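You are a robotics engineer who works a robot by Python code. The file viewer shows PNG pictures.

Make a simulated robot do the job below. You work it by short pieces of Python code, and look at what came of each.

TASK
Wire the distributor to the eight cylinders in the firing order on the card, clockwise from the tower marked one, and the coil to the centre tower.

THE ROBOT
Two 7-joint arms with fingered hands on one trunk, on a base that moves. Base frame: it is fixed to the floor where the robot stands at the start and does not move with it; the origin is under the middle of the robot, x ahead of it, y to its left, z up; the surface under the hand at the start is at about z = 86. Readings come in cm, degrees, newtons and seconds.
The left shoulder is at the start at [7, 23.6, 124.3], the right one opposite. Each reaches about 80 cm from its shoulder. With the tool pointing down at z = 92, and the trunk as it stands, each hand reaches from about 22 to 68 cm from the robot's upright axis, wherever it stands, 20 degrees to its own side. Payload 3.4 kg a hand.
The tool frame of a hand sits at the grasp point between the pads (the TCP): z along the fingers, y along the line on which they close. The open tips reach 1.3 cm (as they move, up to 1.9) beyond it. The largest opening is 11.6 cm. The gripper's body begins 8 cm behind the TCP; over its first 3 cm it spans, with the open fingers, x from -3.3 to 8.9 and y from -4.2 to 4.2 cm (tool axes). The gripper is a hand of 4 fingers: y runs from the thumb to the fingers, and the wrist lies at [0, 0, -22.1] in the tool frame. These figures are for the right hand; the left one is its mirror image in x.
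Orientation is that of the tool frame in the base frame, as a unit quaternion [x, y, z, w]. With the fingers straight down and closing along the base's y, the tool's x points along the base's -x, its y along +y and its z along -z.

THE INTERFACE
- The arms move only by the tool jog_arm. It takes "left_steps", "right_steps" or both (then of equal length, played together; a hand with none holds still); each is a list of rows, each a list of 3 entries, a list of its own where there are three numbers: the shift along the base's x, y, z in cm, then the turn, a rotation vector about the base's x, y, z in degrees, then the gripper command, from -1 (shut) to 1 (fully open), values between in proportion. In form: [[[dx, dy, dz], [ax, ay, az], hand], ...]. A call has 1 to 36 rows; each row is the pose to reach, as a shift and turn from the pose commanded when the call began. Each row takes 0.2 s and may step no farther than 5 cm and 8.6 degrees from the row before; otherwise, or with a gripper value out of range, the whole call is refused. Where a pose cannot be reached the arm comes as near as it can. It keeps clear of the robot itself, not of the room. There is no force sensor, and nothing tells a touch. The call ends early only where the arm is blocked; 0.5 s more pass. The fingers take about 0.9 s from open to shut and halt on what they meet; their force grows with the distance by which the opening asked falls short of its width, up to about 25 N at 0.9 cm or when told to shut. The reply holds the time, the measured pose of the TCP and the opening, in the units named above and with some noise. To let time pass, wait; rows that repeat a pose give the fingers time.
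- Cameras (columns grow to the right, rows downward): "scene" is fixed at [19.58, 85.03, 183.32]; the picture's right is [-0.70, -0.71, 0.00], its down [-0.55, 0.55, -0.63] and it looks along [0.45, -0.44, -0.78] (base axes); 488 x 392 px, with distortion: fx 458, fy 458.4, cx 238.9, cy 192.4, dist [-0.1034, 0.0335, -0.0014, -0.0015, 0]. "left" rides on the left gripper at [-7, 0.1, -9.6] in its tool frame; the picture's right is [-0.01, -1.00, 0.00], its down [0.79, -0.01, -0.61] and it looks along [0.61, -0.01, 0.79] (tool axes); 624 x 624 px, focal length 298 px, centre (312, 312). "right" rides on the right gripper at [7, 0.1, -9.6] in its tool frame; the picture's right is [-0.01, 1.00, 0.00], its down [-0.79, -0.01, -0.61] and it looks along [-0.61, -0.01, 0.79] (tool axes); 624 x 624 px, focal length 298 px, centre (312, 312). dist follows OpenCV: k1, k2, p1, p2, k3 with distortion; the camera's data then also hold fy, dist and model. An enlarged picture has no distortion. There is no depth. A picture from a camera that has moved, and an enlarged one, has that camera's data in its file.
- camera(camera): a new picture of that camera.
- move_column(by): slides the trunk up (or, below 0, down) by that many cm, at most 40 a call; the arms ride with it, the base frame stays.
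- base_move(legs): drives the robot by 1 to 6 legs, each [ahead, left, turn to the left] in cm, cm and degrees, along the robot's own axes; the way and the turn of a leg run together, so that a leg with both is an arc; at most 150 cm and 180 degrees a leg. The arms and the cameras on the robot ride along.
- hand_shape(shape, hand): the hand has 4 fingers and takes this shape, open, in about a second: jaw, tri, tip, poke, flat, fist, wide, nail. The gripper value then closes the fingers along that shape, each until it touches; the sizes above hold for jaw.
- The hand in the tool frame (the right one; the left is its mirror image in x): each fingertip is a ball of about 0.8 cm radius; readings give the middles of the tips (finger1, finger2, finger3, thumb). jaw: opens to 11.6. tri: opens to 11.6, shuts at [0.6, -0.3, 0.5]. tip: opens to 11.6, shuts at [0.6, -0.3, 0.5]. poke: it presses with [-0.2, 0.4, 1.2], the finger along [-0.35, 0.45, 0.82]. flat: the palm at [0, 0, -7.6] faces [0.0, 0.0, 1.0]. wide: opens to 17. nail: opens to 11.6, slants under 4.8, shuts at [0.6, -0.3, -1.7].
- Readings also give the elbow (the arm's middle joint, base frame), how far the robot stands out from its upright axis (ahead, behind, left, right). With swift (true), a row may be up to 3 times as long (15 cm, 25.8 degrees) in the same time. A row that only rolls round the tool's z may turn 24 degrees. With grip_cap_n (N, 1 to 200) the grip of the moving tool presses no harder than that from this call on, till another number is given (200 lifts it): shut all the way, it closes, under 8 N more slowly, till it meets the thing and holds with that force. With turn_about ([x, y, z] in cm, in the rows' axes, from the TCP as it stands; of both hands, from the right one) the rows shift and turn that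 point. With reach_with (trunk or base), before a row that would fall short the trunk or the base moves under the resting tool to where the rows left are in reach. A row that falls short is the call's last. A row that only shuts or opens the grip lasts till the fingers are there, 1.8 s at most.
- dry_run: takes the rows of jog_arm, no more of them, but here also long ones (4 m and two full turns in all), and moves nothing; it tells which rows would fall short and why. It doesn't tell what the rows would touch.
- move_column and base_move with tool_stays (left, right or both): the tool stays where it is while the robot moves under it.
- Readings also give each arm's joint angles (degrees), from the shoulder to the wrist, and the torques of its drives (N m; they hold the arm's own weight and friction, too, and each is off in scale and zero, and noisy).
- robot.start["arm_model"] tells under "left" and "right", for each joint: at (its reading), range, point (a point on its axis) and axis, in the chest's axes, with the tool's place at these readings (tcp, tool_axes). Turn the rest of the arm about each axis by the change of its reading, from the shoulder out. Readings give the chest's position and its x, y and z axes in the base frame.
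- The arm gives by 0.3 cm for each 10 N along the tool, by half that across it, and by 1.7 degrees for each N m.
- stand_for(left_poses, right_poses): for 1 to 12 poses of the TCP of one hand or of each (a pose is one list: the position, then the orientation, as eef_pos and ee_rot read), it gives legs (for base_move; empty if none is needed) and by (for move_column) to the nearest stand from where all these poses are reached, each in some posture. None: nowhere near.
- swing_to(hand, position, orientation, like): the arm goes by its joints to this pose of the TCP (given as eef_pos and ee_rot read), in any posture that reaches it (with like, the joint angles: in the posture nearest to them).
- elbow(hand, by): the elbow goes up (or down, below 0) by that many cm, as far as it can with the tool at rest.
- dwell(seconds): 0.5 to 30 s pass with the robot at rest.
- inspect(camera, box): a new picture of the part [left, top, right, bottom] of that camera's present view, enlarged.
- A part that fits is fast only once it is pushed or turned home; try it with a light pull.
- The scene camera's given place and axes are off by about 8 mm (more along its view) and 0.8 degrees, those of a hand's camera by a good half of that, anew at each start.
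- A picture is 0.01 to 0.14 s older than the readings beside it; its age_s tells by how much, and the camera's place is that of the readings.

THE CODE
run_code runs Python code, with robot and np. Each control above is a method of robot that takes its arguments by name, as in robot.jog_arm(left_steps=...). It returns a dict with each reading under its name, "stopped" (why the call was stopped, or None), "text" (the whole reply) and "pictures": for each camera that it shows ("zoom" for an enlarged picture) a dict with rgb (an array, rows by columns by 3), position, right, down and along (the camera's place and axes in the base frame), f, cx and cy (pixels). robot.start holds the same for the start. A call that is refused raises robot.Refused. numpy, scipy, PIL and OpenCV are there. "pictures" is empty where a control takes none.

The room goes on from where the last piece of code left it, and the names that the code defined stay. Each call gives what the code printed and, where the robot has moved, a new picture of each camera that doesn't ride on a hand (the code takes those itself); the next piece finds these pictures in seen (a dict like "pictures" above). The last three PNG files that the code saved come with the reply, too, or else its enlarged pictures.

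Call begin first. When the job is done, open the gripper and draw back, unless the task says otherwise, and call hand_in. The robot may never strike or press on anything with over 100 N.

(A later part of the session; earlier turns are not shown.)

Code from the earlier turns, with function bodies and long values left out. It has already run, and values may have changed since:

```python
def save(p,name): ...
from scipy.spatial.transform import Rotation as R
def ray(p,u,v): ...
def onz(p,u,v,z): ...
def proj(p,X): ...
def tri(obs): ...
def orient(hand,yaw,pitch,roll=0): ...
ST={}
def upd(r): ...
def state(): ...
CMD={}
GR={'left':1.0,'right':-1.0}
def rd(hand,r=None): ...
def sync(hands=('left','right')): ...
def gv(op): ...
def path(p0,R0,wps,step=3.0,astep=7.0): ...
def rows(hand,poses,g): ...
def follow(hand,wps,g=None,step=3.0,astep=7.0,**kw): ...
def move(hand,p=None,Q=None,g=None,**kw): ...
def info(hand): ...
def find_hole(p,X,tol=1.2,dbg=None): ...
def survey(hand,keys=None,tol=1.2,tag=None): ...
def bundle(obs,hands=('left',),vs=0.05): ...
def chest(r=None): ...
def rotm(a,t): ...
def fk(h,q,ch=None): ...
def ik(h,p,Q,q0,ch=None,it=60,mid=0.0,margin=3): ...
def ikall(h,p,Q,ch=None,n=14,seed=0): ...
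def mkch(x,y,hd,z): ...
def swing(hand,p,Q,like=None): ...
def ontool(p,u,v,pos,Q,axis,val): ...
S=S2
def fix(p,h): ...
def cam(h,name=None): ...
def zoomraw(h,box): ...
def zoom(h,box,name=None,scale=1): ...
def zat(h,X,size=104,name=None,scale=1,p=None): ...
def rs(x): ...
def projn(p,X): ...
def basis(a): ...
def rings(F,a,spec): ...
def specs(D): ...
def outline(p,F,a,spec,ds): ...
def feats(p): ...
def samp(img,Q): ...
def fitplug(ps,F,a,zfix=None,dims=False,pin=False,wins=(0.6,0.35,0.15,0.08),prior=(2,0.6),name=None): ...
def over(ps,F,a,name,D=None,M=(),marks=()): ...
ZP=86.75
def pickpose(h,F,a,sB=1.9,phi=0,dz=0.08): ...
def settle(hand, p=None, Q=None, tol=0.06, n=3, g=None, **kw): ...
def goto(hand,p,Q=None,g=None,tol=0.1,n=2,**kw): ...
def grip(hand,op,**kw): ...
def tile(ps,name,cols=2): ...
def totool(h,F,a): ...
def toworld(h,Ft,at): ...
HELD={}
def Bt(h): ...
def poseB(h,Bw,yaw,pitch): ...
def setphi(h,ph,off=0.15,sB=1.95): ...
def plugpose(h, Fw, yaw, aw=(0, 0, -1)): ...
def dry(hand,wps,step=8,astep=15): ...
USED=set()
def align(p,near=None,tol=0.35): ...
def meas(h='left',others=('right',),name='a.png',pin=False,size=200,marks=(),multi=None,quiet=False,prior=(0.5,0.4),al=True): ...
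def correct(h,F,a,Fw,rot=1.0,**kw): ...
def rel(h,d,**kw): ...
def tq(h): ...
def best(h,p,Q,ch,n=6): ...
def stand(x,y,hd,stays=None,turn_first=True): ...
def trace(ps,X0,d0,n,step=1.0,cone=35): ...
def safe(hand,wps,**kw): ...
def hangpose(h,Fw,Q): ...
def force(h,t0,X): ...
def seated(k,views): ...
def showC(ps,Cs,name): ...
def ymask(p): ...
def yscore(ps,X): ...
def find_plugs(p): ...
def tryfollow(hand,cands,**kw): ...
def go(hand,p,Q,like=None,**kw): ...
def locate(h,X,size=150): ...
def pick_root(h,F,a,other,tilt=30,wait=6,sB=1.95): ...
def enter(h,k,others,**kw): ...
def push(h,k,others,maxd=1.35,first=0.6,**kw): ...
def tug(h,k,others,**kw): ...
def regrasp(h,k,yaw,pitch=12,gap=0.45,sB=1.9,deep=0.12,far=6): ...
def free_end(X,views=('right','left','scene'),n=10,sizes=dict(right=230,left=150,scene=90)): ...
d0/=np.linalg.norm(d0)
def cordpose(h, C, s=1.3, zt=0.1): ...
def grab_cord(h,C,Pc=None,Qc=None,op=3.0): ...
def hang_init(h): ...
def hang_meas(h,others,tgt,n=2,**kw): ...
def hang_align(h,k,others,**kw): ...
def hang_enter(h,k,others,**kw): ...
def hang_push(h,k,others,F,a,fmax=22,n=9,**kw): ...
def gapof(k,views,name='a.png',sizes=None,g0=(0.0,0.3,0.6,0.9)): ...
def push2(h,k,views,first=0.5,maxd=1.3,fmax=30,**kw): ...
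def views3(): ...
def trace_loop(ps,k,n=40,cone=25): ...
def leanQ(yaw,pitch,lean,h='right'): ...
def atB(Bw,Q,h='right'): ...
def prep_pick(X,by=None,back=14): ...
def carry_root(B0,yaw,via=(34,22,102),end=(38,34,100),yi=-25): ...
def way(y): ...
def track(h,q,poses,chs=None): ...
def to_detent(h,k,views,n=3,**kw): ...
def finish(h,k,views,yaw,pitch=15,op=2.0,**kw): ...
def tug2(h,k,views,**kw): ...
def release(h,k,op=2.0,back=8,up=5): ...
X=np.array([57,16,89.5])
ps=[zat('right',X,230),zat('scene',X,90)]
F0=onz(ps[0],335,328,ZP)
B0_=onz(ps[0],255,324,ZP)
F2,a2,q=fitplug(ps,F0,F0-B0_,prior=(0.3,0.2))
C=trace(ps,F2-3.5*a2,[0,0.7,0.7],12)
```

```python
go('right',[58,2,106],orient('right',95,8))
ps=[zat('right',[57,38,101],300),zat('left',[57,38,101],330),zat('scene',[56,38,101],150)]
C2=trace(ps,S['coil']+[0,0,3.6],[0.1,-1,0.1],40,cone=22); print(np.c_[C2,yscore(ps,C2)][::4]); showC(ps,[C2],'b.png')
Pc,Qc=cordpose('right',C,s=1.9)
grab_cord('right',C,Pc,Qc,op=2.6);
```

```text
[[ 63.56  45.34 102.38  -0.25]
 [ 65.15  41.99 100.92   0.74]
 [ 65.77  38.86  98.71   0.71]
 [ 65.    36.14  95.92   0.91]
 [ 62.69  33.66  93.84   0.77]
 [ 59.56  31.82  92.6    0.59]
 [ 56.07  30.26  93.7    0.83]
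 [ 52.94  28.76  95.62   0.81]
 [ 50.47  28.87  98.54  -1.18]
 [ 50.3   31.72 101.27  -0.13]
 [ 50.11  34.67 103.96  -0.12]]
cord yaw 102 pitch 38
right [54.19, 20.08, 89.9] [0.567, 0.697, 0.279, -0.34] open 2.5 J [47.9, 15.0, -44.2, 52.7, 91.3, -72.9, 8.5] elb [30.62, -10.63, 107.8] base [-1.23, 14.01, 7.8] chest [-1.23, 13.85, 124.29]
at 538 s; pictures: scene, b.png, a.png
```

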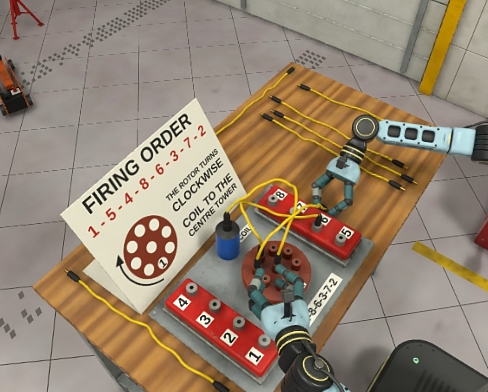

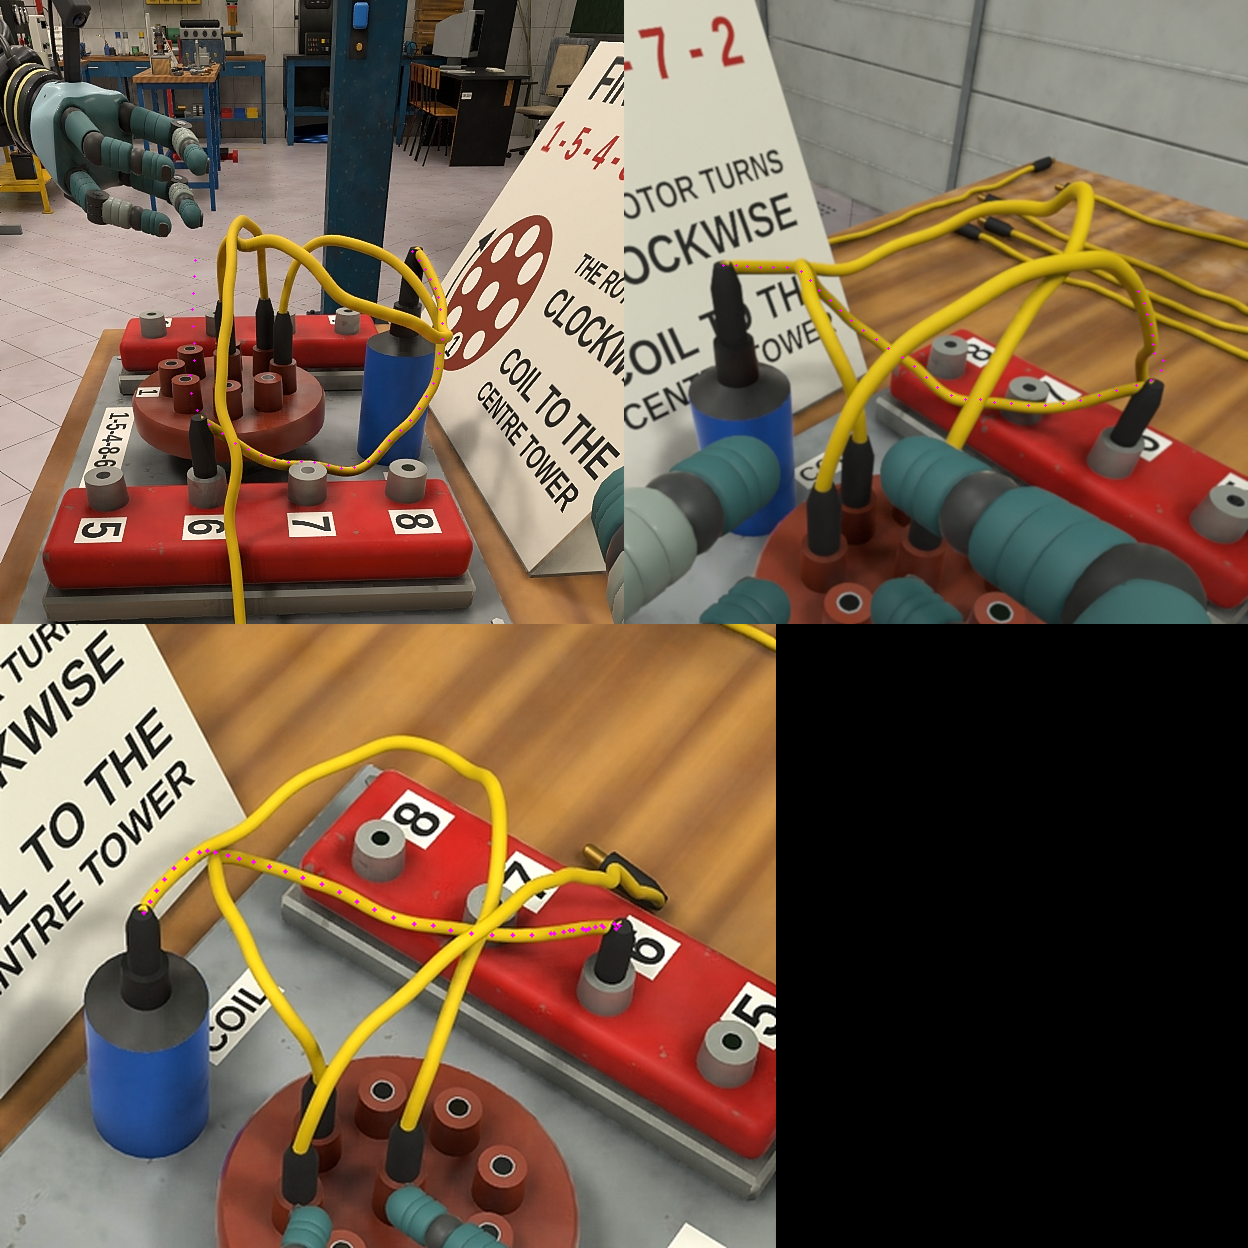

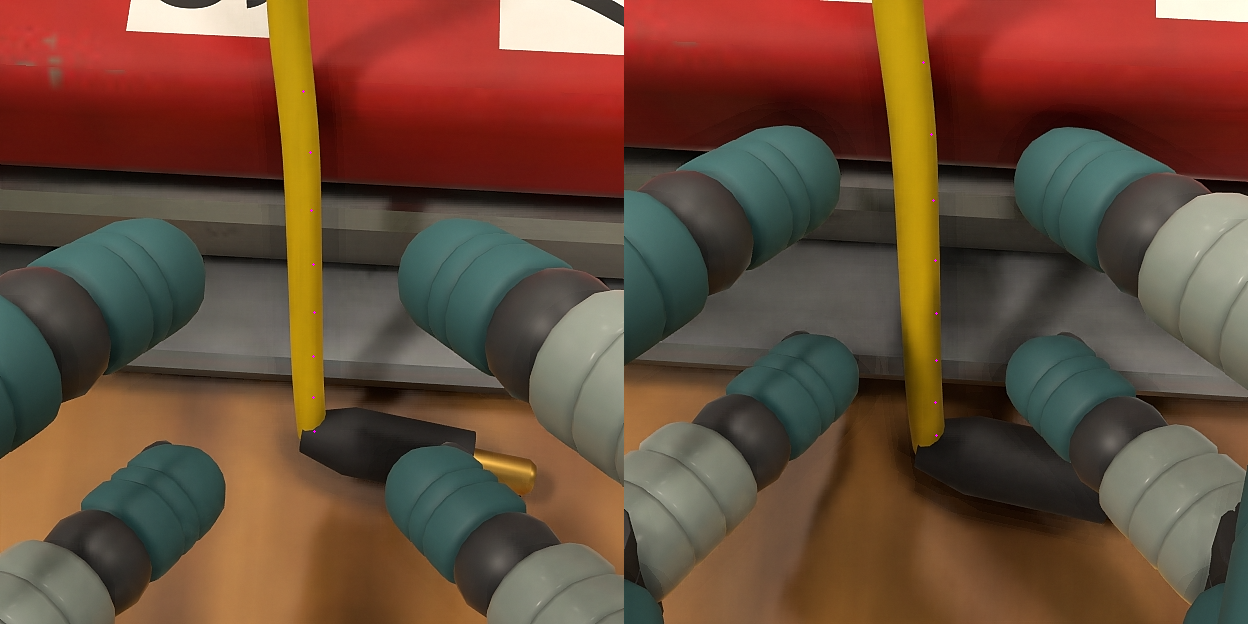

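```python
grip('right',0); print(ST['r']['right_fingertips'])
safe('right',[(Pc+[0,-0.7,3],Qc),([55,19,102],orient('right',95,25)),([58,22,110],orient('right',90,15))],step=1,astep=4); info('right')
hang_init('right')
move('left',[38,52,108],orient('left',-25,25)); grip('left',11.6)
stand(8,2,12,stays='both'); info('left'); info('right')
safe('right',[([66,27,114],orient('right',85,15)),([68,22,106],orient('right',85,12))],step=1.5)
go('left',[42,38,106],orient('left',-18,18)); info('left')
tile([zat('scene',[60,35,102],170),cam('right'),cam('left')],'c.png')
```

```text
[[1.9, 1.7, 0.16], [-1.93, 0.99, 0.57], [-1.89, -0.79, 0.71], [1.77, -0.08, 0.43]]
right [57.72, 22.71, 109.86] [0.559, 0.567, 0.427, -0.429] open 0.01 J [49.5, 18.1, -31.5, 69.9, 101.2, -67.9, 26.0] elb [31.27, -12.21, 109.36] base [-1.23, 14.02, 7.9] chest [-1.33, 14.37, 124.45]
base [7.77, 1.9, 12.3] L [38.01, 51.71, 107.86] R [57.69, 22.66, 109.87]
left [38.01, 51.71, 107.86] [0.184, 0.823, -0.115, 0.525] open 11.53 J [-46.4, 46.0, 57.7, 115.5, -63.5, 62.3, -147.9] elb [-5.9, 44.92, 111.15] base [7.77, 1.9, 12.3] chest [7.87, 2.16, 124.34]
right [57.69, 22.66, 109.87] [0.557, 0.568, 0.427, -0.429] open 0.01 J [42.6, 17.4, -41.3, 91.6, 86.7, -51.0, 46.6] elb [40.16, -21.62, 106.12] base [7.77, 1.9, 12.3] chest [7.87, 2.16, 124.34]
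left [42.07, 38.15, 106.0] [0.127, 0.799, -0.092, 0.581] open 11.53 J [-49.1, 36.4, 37.6, 141.6, -92.8, 35.3, -127.2] elb [-8.23, 40.76, 108.89] base [7.77, 1.9, 12.3] chest [7.91, 2.13, 124.37]
at 559 s; pictures: scene, c.png
```

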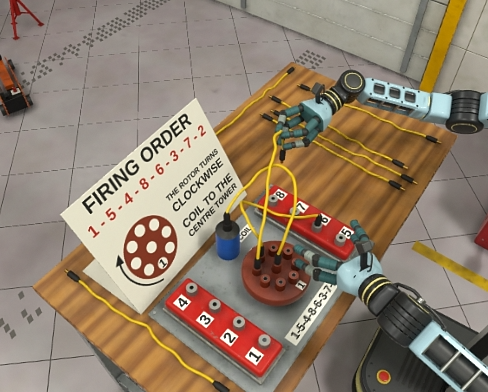

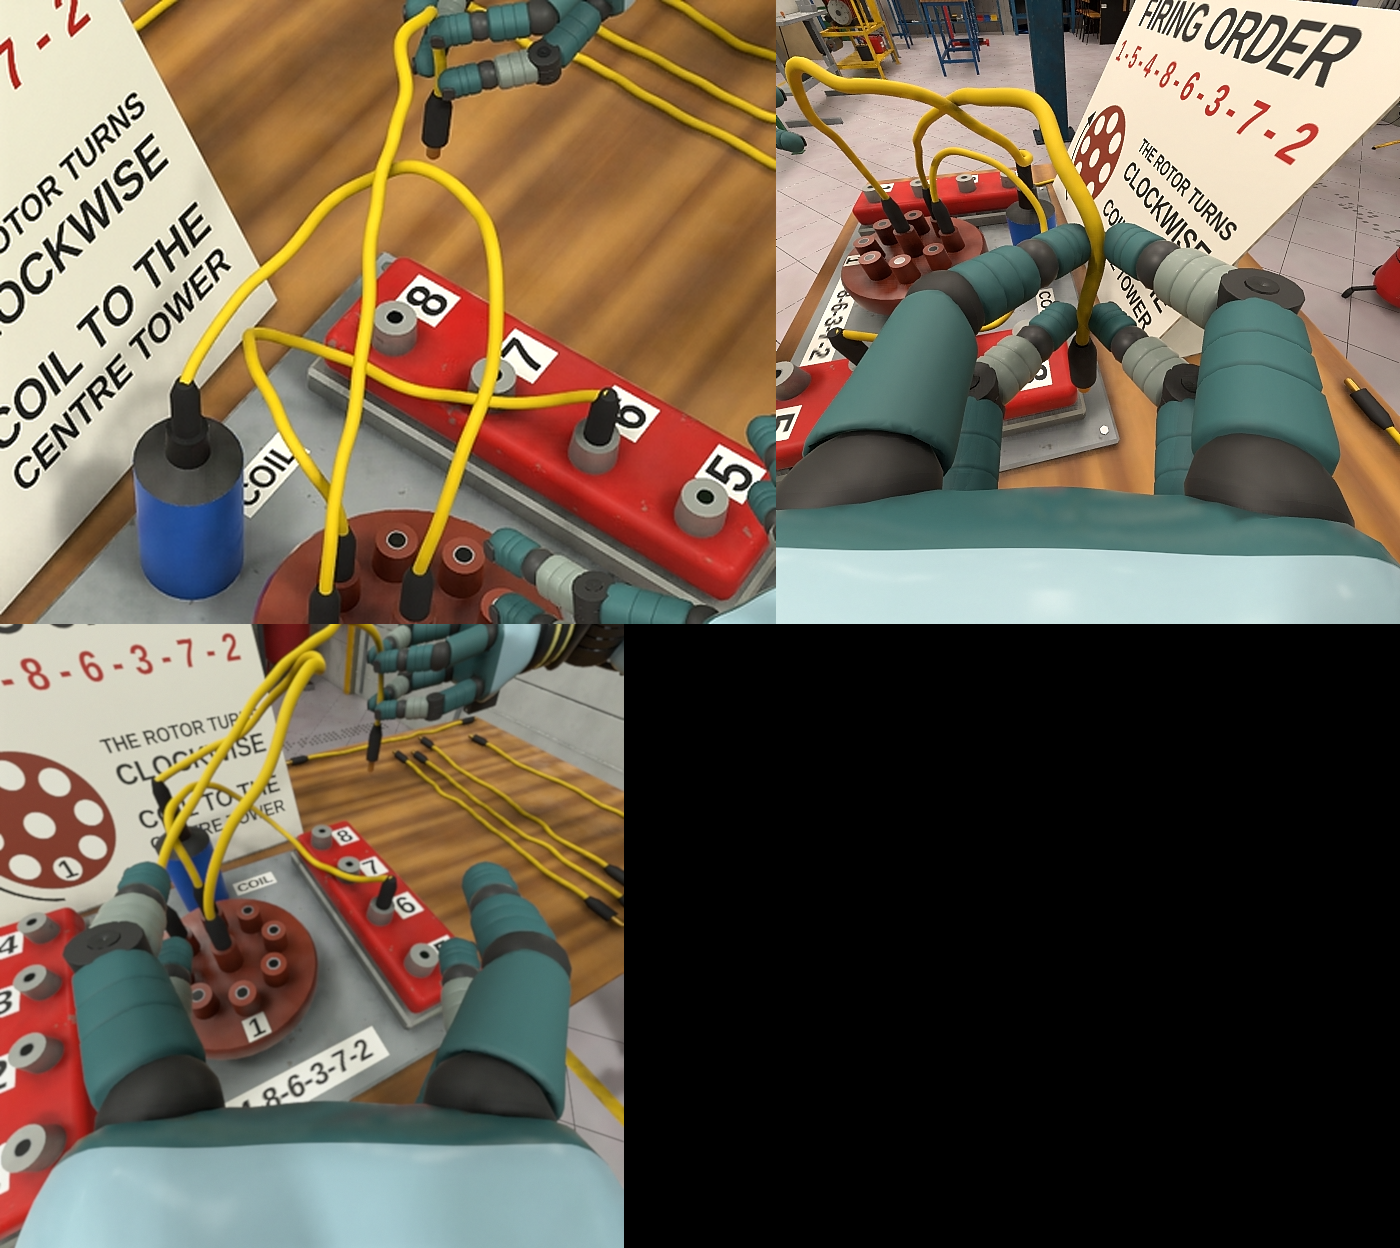

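```python
def hang_find(h,others,name='b.png',size=200):
    p,Q=rd(h); F,a=toworld(h,*HELD[h]); ps=[zat(h,F-0.5*a,size)]+[zat(o,F-0.5*a,104 if o!='scene' else 82) for o in others]; best=None
    for s in (1.2,1.9,2.6,3.3):
      for zt in (-0.3,0.4):
        b=Bt(h).copy(); b[0]*=(1.9+s)/1.9; b[2]=zt; Hg=p+Q.apply(b)
        F,a,q=fitplug(ps,Hg-[0,0,3.5],[0,0,-1],prior=(0.7,0.1),wins=(0.6,0.35,0.15,0.08)); sc=sum(x[1] for x in q)
        if best is None or sc>best[0]: best=(sc,F,a,q)
    sc,F,a,q=best; HELD[h]=totool(h,F,a); over(ps,F,a,name); print('hang',F,a,q,'joint in tool',Q.inv().apply(F-3.5*a-p))
hang_find('right',['left'])
tgt=S['c8']; Qi=orient('right',88,10)
safe('right',[hangpose('right',tgt+[1.5,-3,4],Qi),hangpose('right',tgt+[0,0,3.0],Qi)],step=1.0); upd(robot.dwell(seconds=1)); info('right')
hang_meas('right',['left'],tgt)
```

```text
hang [68.2  22.2  98.88] [ 0.01 -0.   -1.  ] [('b', 89, 100), ('b', 131, 141)] joint in tool [-3.39  0.1   0.97]
right [63.59, 29.31, 103.73] [0.551, 0.532, 0.463, -0.446] open 0.01 J [45.4, -2.3, -35.4, 56.5, 93.4, -47.7, 17.9] elb [39.72, -12.59, 106.93] base [7.77, 1.9, 12.3] chest [7.9, 2.15, 124.37]
joint err [-0.04 -0.17  2.93] tip err [ 0.04 -0.19  1.53] a [ 0.02 -0.   -1.  ]
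at 562 s; pictures: scene, b.png, a.png
```

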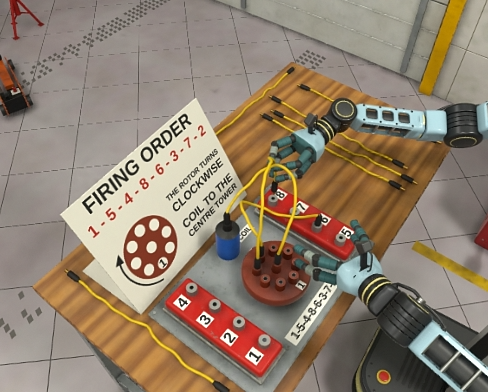

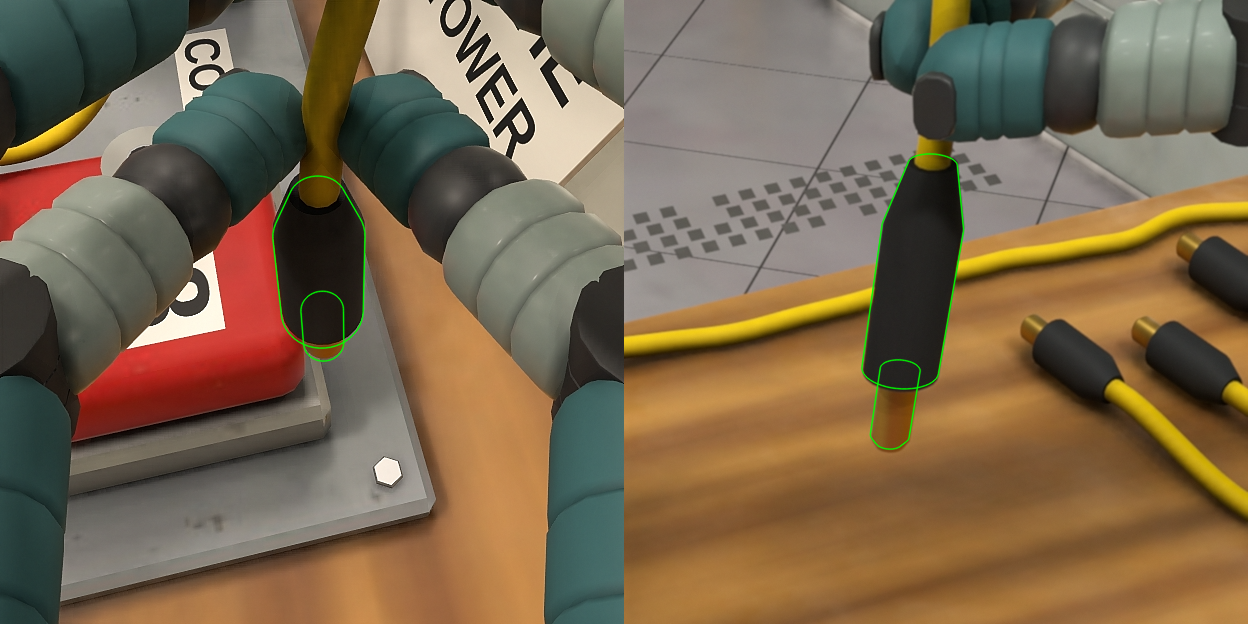

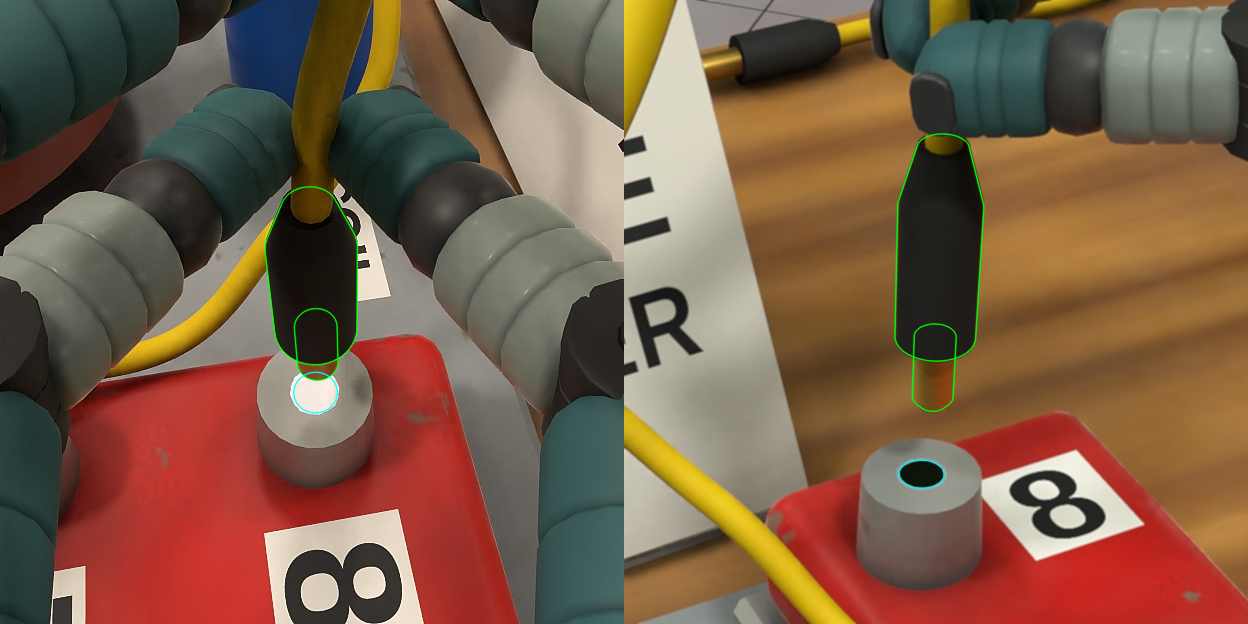

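```python
F,a=hang_enter('right','c8',['left'])
assert F[2]-tgt[2]<1.2 and np.linalg.norm((F-tgt)[:2])<0.25
finish('right','c8',['left'],88,pitch=12,op=2.6)
tile([zat('scene',[60,35,102],170),cam('right'),cam('left')],'c.png')
```

```text
joint err [-0.04 -0.17  2.93] tip err [ 0.05 -0.19  1.53] a [ 0.02 -0.   -1.  ]
joint err [0.12 0.01 1.82] tip err [0.13 0.05 0.42] a [ 0.    0.01 -1.  ]
joint err [-0.14  0.08  1.88] tip err [-0.1   0.05  0.48] a [ 0.01 -0.01 -1.  ]
joint err [-0.04  0.01  1.88] tip err [0.01 0.03 0.48] a [ 0.01  0.   -1.  ]
face err [ 0.04 -0.07  0.93] a [-0.01  0.02 -1.  ] force [ 0.65 -0.09 -6.35] defl [ 0.05 -0.02 -0.06]
gap 0.64 [('b', 100, 125)] [ 0.41  0.56 -7.9 ]
gap 0.58 [('b', 97, 125)] [ -0.07  -0.2  -12.31]
right [63.34, 30.06, 98.22] [0.559, 0.537, 0.453, -0.439] open 2.68 J [45.2, -7.0, -33.1, 44.2, 95.5, -48.3, 6.5] elb [38.81, -10.63, 107.3] base [7.77, 1.9, 12.3] chest [7.79, 2.18, 124.52]
[[1.9, 0.49, 0.45], [-1.95, 1.43, 0.45], [-1.92, -0.91, 0.47], [1.92, -0.43, 0.34]] [ 0.5  -0.08  0.65]
gap 0.52 [('b', 34, 125)] force [  0.23  -0.47 -13.24] defl [-0.02 -0.01 -0.39]
gap 0.46 [('b', 33, 125)] force [ -0.01  -0.14 -20.14] defl [-0.05  0.01 -0.58]
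gap 0.41 [('b', 31, 125)] force [ -0.55  -0.5  -25.8 ] defl [-0.03 -0.02 -0.81]
gap 0.84 [('b', 17, 126)] force [ -0.58  -0.51 -26.13] defl [-0.2  -0.12 -0.77]
OFF right 1.085998719680072 0.9328613631993814 
 time_s: 582.5
left_eef_pos: [41.81, 38.03, 106.04]
left_ee_rot: [0.127, 0.798, -0.092, 0.582]
left_opening: 11.53
left_shape: jaw
left_fingertips: [[-1.96, 6.66, 0.51], [1.92, 6.6, 0.55], [1.93, -6.65, 0.55], [-1.87, -6.61, 0.49]]
left_joint angles: [-49.0, 36.6, 37.5, 141.4, -92.7, 35.3, -127.3]
left_joint torques: [-0.19, 3.81, 3.4, 3.28, 0.3, -0.59, -0.07]
left_elbow: [-7.84, 40.91, 108.95]
right_eef_pos: [63.53, 30.19, 97.55]
right_ee_rot: [0.554, 0.537, 0.457, -0.441]
right_opening: 0.17
right_shape: jaw
right_fingertips: [[1.9, 0.49, 0.45], [-1.95, 1.43, 0.45], [-1.92, -0.91, 0.47], [1.92, -0.43, 0.34]]
right_joint angles: [46.2, -8.9, -31.3, 39.1, 97.2, -49.0, 1.3]
right_joint torques: [1.94, 3.52, -1.74, -4.49, -4.19, -0.35, 0.15]
right_elbow: [38.64, -9.74, 107.51]
right joints allow a turn about the tool's z of: [170.0, -170.0]
trunk travel left (down, up): [-75.1, 18.9]
robot x, y, heading: [7.77, 1.9, 12.3]
stands out: [64.8, 26.3, 48.7, 29.5]
chest position: [7.64, 2.02, 124.39]
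chest axes: [[0.9773, 0.2119, 0.001], [-0.2119, 0.9773, -0.0012], [-0.0012, 0.001, 1.0]]
gap 0.43 [('b', 19, 125)] force [ -0.42  -0.48 -31.18] defl [-0.28  0.14  0.02]
seated False
at 583 s; pictures: scene, a.png, c.png
```

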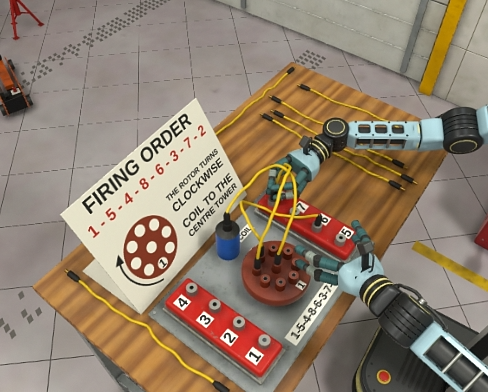

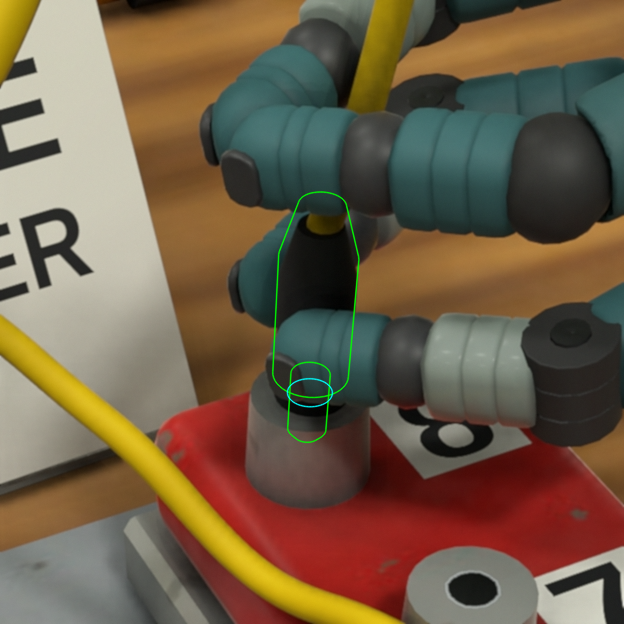

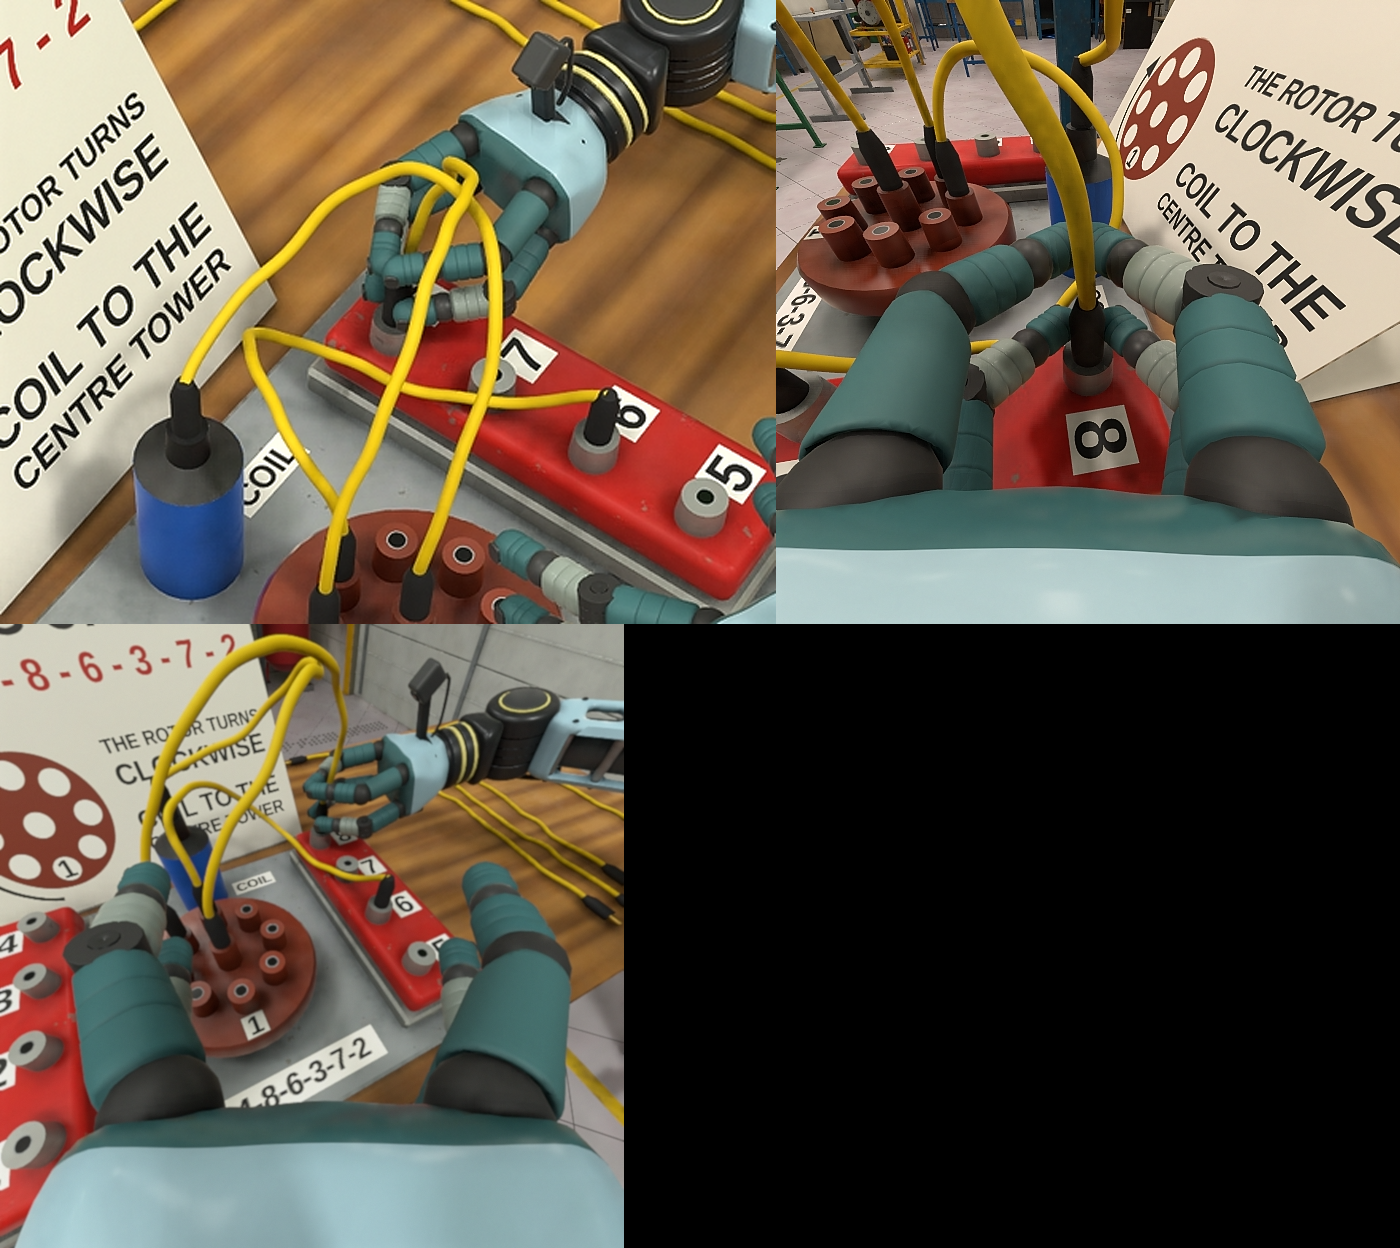

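```python
rel('right',[0,0,1.2],step=0.3); print(force('right',ST['t0'],tgt),rd('right')[0])
rel('right',[0,0,0.2],step=0.3); print(force('right',ST['t0'],tgt),rd('right')[0])
rel('right',[0,0,-0.2],step=0.3); sync(['right'])
grip('right',3.0)
p,Q=CMD['right']; d=Q.apply([0,0,-1]); d[2]=0; d/=np.linalg.norm(d)
safe('right',[(p+4*d+[0,0,0.5],Q)],step=1)
print(gapof('c8',['left','right'],sizes={'right':160}))
```

```text
OFF right 1.1175866856758805 0.6687875083869175 
 time_s: 583.9
left_eef_pos: [41.96, 38.22, 106.0]
left_ee_rot: [0.127, 0.799, -0.093, 0.581]
left_opening: 11.53
left_shape: jaw
left_fingertips: [[-1.96, 6.66, 0.51], [1.92, 6.6, 0.55], [1.93, -6.65, 0.55], [-1.87, -6.61, 0.49]]
left_joint angles: [-49.2, 36.4, 37.5, 141.6, -92.6, 35.3, -127.4]
left_joint torques: [-0.68, 3.37, 3.15, 3.25, 0.34, -0.53, -0.06]
left_elbow: [-7.8, 40.56, 109.3]
right_eef_pos: [63.41, 30.24, 97.64]
right_ee_rot: [0.559, 0.537, 0.454, -0.44]
right_opening: 0.15
right_shape: jaw
right_fingertips: [[1.9, 0.49, 0.45], [-1.95, 1.43, 0.45], [-1.92, -0.91, 0.47], [1.92, -0.43, 0.34]]
right_joint angles: [45.8, -6.8, -35.0, 42.5, 98.9, -47.5, 4.3]
right_joint torques: [18.26, -1.46, 1.95, 6.33, 1.01, -0.1, -0.02]
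right_elbow: [38.88, -10.53, 107.08]
right joints allow a turn about the tool's z of: [170.0, -170.0]
trunk travel left (down, up): [-75.1, 18.9]
robot x, y, heading: [7.77, 1.9, 12.3]
stands out: [64.9, 26.3, 48.7, 29.2]
chest position: [8.0, 2.22, 124.53]
chest axes: [[0.9773, 0.212, -0.0024], [-0.212, 0.9773, -0.0021], [0.0019, 0.0026, 1.0]]
[-0.46 -1.42  1.58] [63.41 30.24 97.64]
[-0.92 -1.32  4.1 ] [63.4  30.24 97.66]
(np.float64(0.0755354301412865), [('b', 104, 123), ('b', 89, 114)])
at 588 s; pictures: scene, a.png
```

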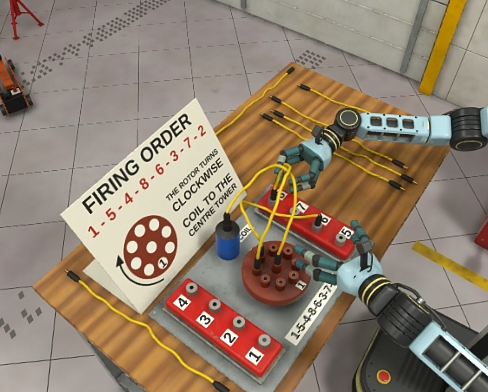

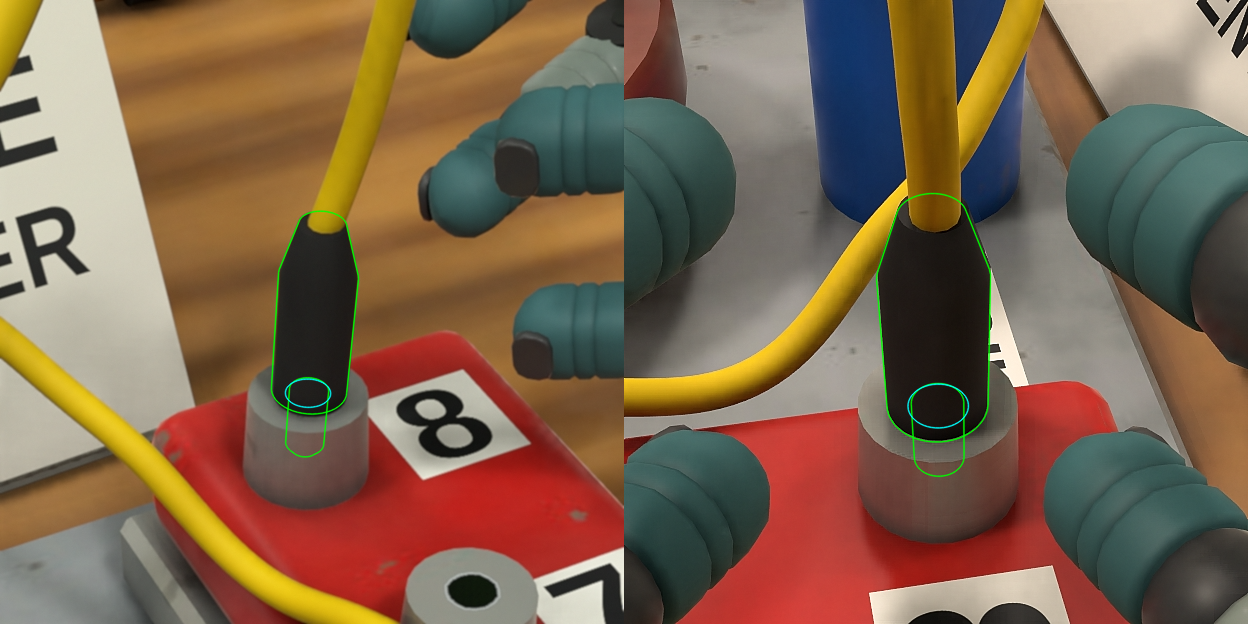

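```python
USED.add('c8')
LIM=[1.0]
def follow(hand,wps,g=None,step=3.0,astep=7.0,**kw):
    if g is not None: GR[hand]=g
    ps=path(*CMD[hand],wps,step,astep)
    while ps:
        n=min(len(ps),36)
        while n>1 and max(np.degrees((Q*CMD[hand][1].inv()).magnitude()) for p,Q in ps[:n])>170: n-=1
        ch,ps=ps[:n],ps[n:]
        r=upd(robot.jog_arm(**{hand+'_steps':rows(hand,ch,GR[hand])},**kw))
        CMD[hand]=ch[-1]
        p,Q=rd(hand); e=np.linalg.norm(p-CMD[hand][0]); ea=np.degrees((Q*CMD[hand][1].inv()).magnitude())
        short=[l for l in r['text'].split('\n') if 'out of reach' in l or 'blocked' in l]
        if r.get('stopped') or short or e>1.8 or ea>4:
            print('OFF',hand,round(e,2),round(ea,1),r.get('stopped'),short); info(hand); sync([hand]); return False
    return True
def push2(h,k,views,first=0.5,maxd=1.2,fmax=29,**kw):
    tgt=S[k]; d=first; z0=rd(h)[0][2]; g0=ST.get('g0',0.5)
    for i in range(8):
        ok=rel(h,[0,0,-d],step=0.2); d=0.3
        g,q=gapof(k,views,**kw); f=force(h,ST['t0'],tgt); df=CMD[h][0]-rd(h)[0]-ST['e0']; dz=z0-rd(h)[0][2]
        print('gap %.2f'%g,q,'force',f,'defl',df,'down %.2f'%dz)
        if g<0.12 and dz>0.3: return True
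        if dz>g0+0.1 and f[2]<-15 and sum(x[1] for x in q)<30: return True
        if not ok or -df[2]>maxd or f[2]<-fmax: break
    return False
def finish(h,k,views,yaw,pitch=15,op=2.0,**kw):
    g=to_detent(h,k,views,**kw); ST['g0']=g
    if g>0.8: raise RuntimeError('too shallow')
    rel(h,[0,0,0.25]); grip(h,op)
    regrasp(h,k,yaw,pitch=pitch,far=0,gap=g)
    ok=push2(h,k,views,**kw)
    ok2=tug2(h,k,views,**kw)
    print('seated',ok,ok2); return ok and ok2
go('right',[60,4,106],orient('right',92,8)); grip('right',11.6); upd(robot.dwell(seconds=2))
move('left',[40,52,110],orient('left',-15,15))
ps=views3()
C=trace_loop(ps,'T4',cone=20); print(np.c_[C,yscore(ps,C)][::4])
showC(ps,[C],'a.png')
```

```text
[[ 52.52  46.86  98.37   0.43]
 [ 52.52  46.36 102.29   0.57]
 [ 53.03  44.26 105.6    0.34]
 [ 53.32  42.23 108.88   0.01]
 [ 54.8   39.14 110.48   0.78]
 [ 56.69  35.65 110.05   0.06]
 [ 58.1   32.18 110.64   0.97]
 [ 60.71  30.1  108.54   0.8 ]
 [ 62.07  28.46 105.19   0.99]
 [ 63.07  26.46 101.93   0.72]
 [ 64.42  23.55  99.75   0.06]]
at 595 s; pictures: scene, a.png
```

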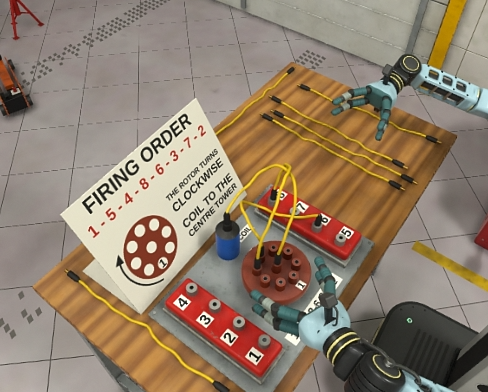

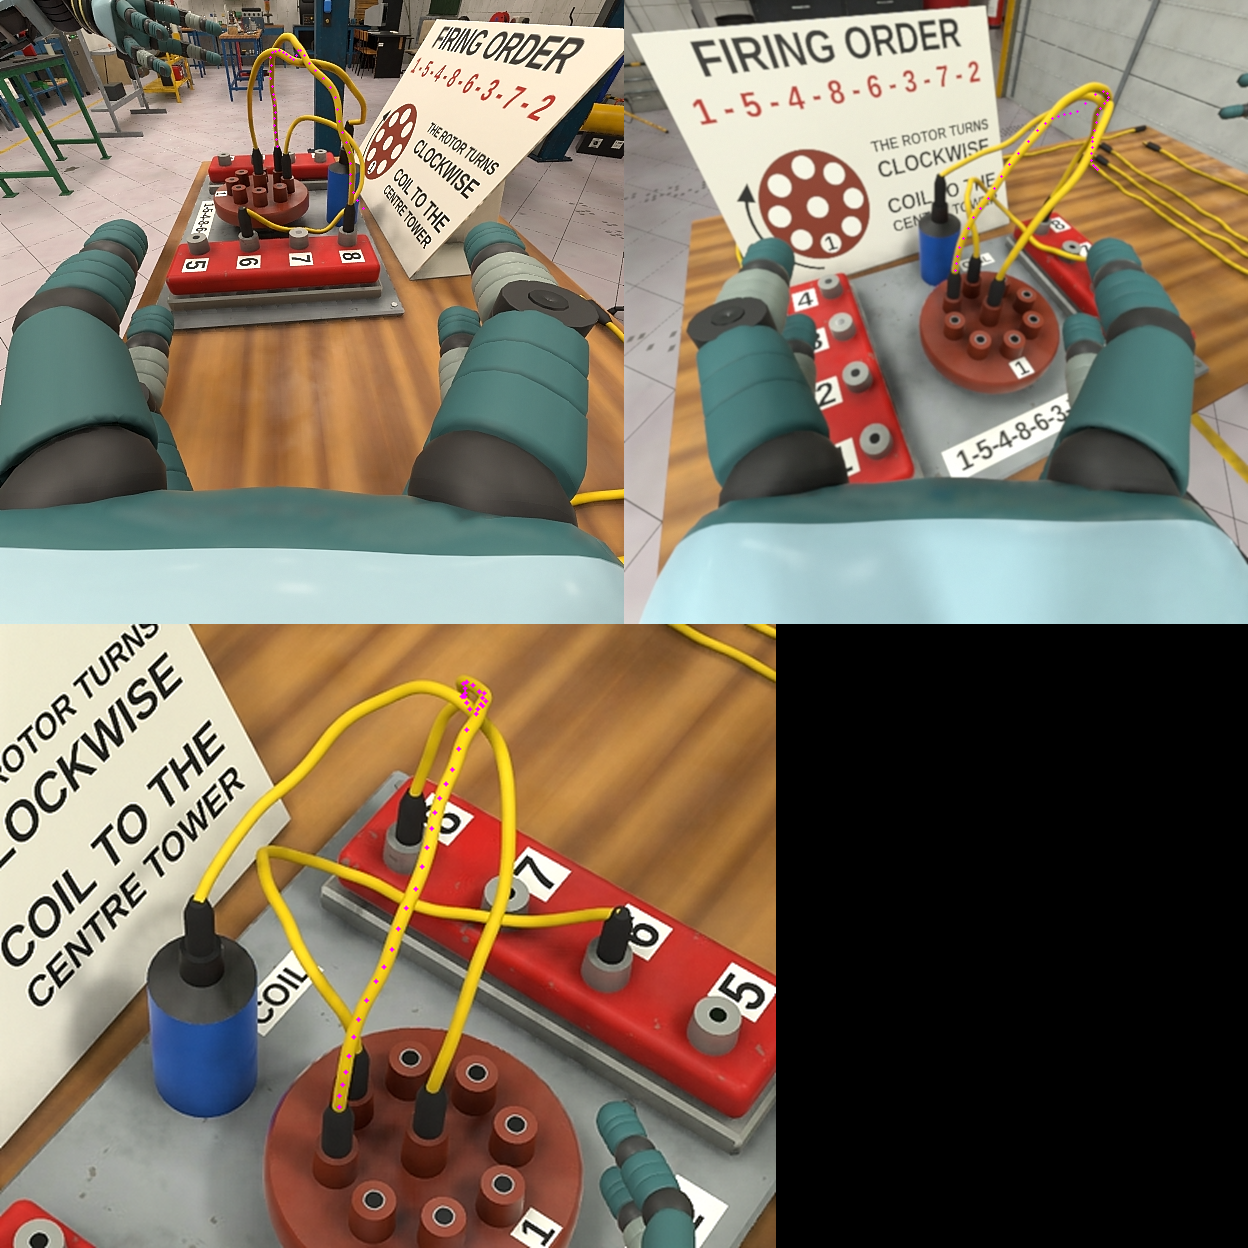

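```python
grip('left',3.0); grip('right',3.0)
stand(-22,2,12); stand(-22,64,16)
X=np.array([40.5,68.5,ZP]); off=np.array([-16,-3.6,0])
swing('left',np.array([37,96,106])+off,orient('left',-68,20),like=[24,50,-20,97,119,-73,20]); grip('left',11.6)
swing('right',np.array([44.5,69,107])+off,orient('right',8,90),like=[92,38,-98,95,-89,83,-24])
stand(-6,67.6,16)
F1,a1,p=locate('right',X,200); over([p],F1,a1,'b.png')
tile([cam('right'),cam('left')],'c.png')
```

```text
base [-22.29, 1.91, 12.5] L [9.99, 52.24, 109.76] R [30.2, 3.83, 105.86]
base [-22.32, 64.84, 15.4] L [7.09, 116.71, 109.97] R [29.85, 69.45, 105.89]
left [20.85, 92.2, 106.05] [0.457, 0.68, -0.321, 0.475] open 2.98 J [26.7, 51.0, -24.3, 97.1, 119.7, -68.8, 21.2] elb [-17.42, 112.1, 109.5] base [-22.33, 64.83, 15.4] chest [-22.11, 64.96, 124.42]
right [28.73, 65.39, 106.93] [0.998, 0.069, 0.0, -0.001] open 2.96 J [98.8, 36.5, -92.6, 94.9, -82.9, 91.8, -24.2] elb [17.22, 36.54, 128.02] base [-22.32, 64.83, 15.4] chest [-21.99, 65.04, 124.3]
base [-5.78, 67.66, 15.6] L [37.23, 95.01, 106.05] R [44.79, 67.97, 107.07]
plug [39.12 68.59 86.75] head -169.5 0.937007874015748
at 617 s; pictures: scene, b.png, c.png
```

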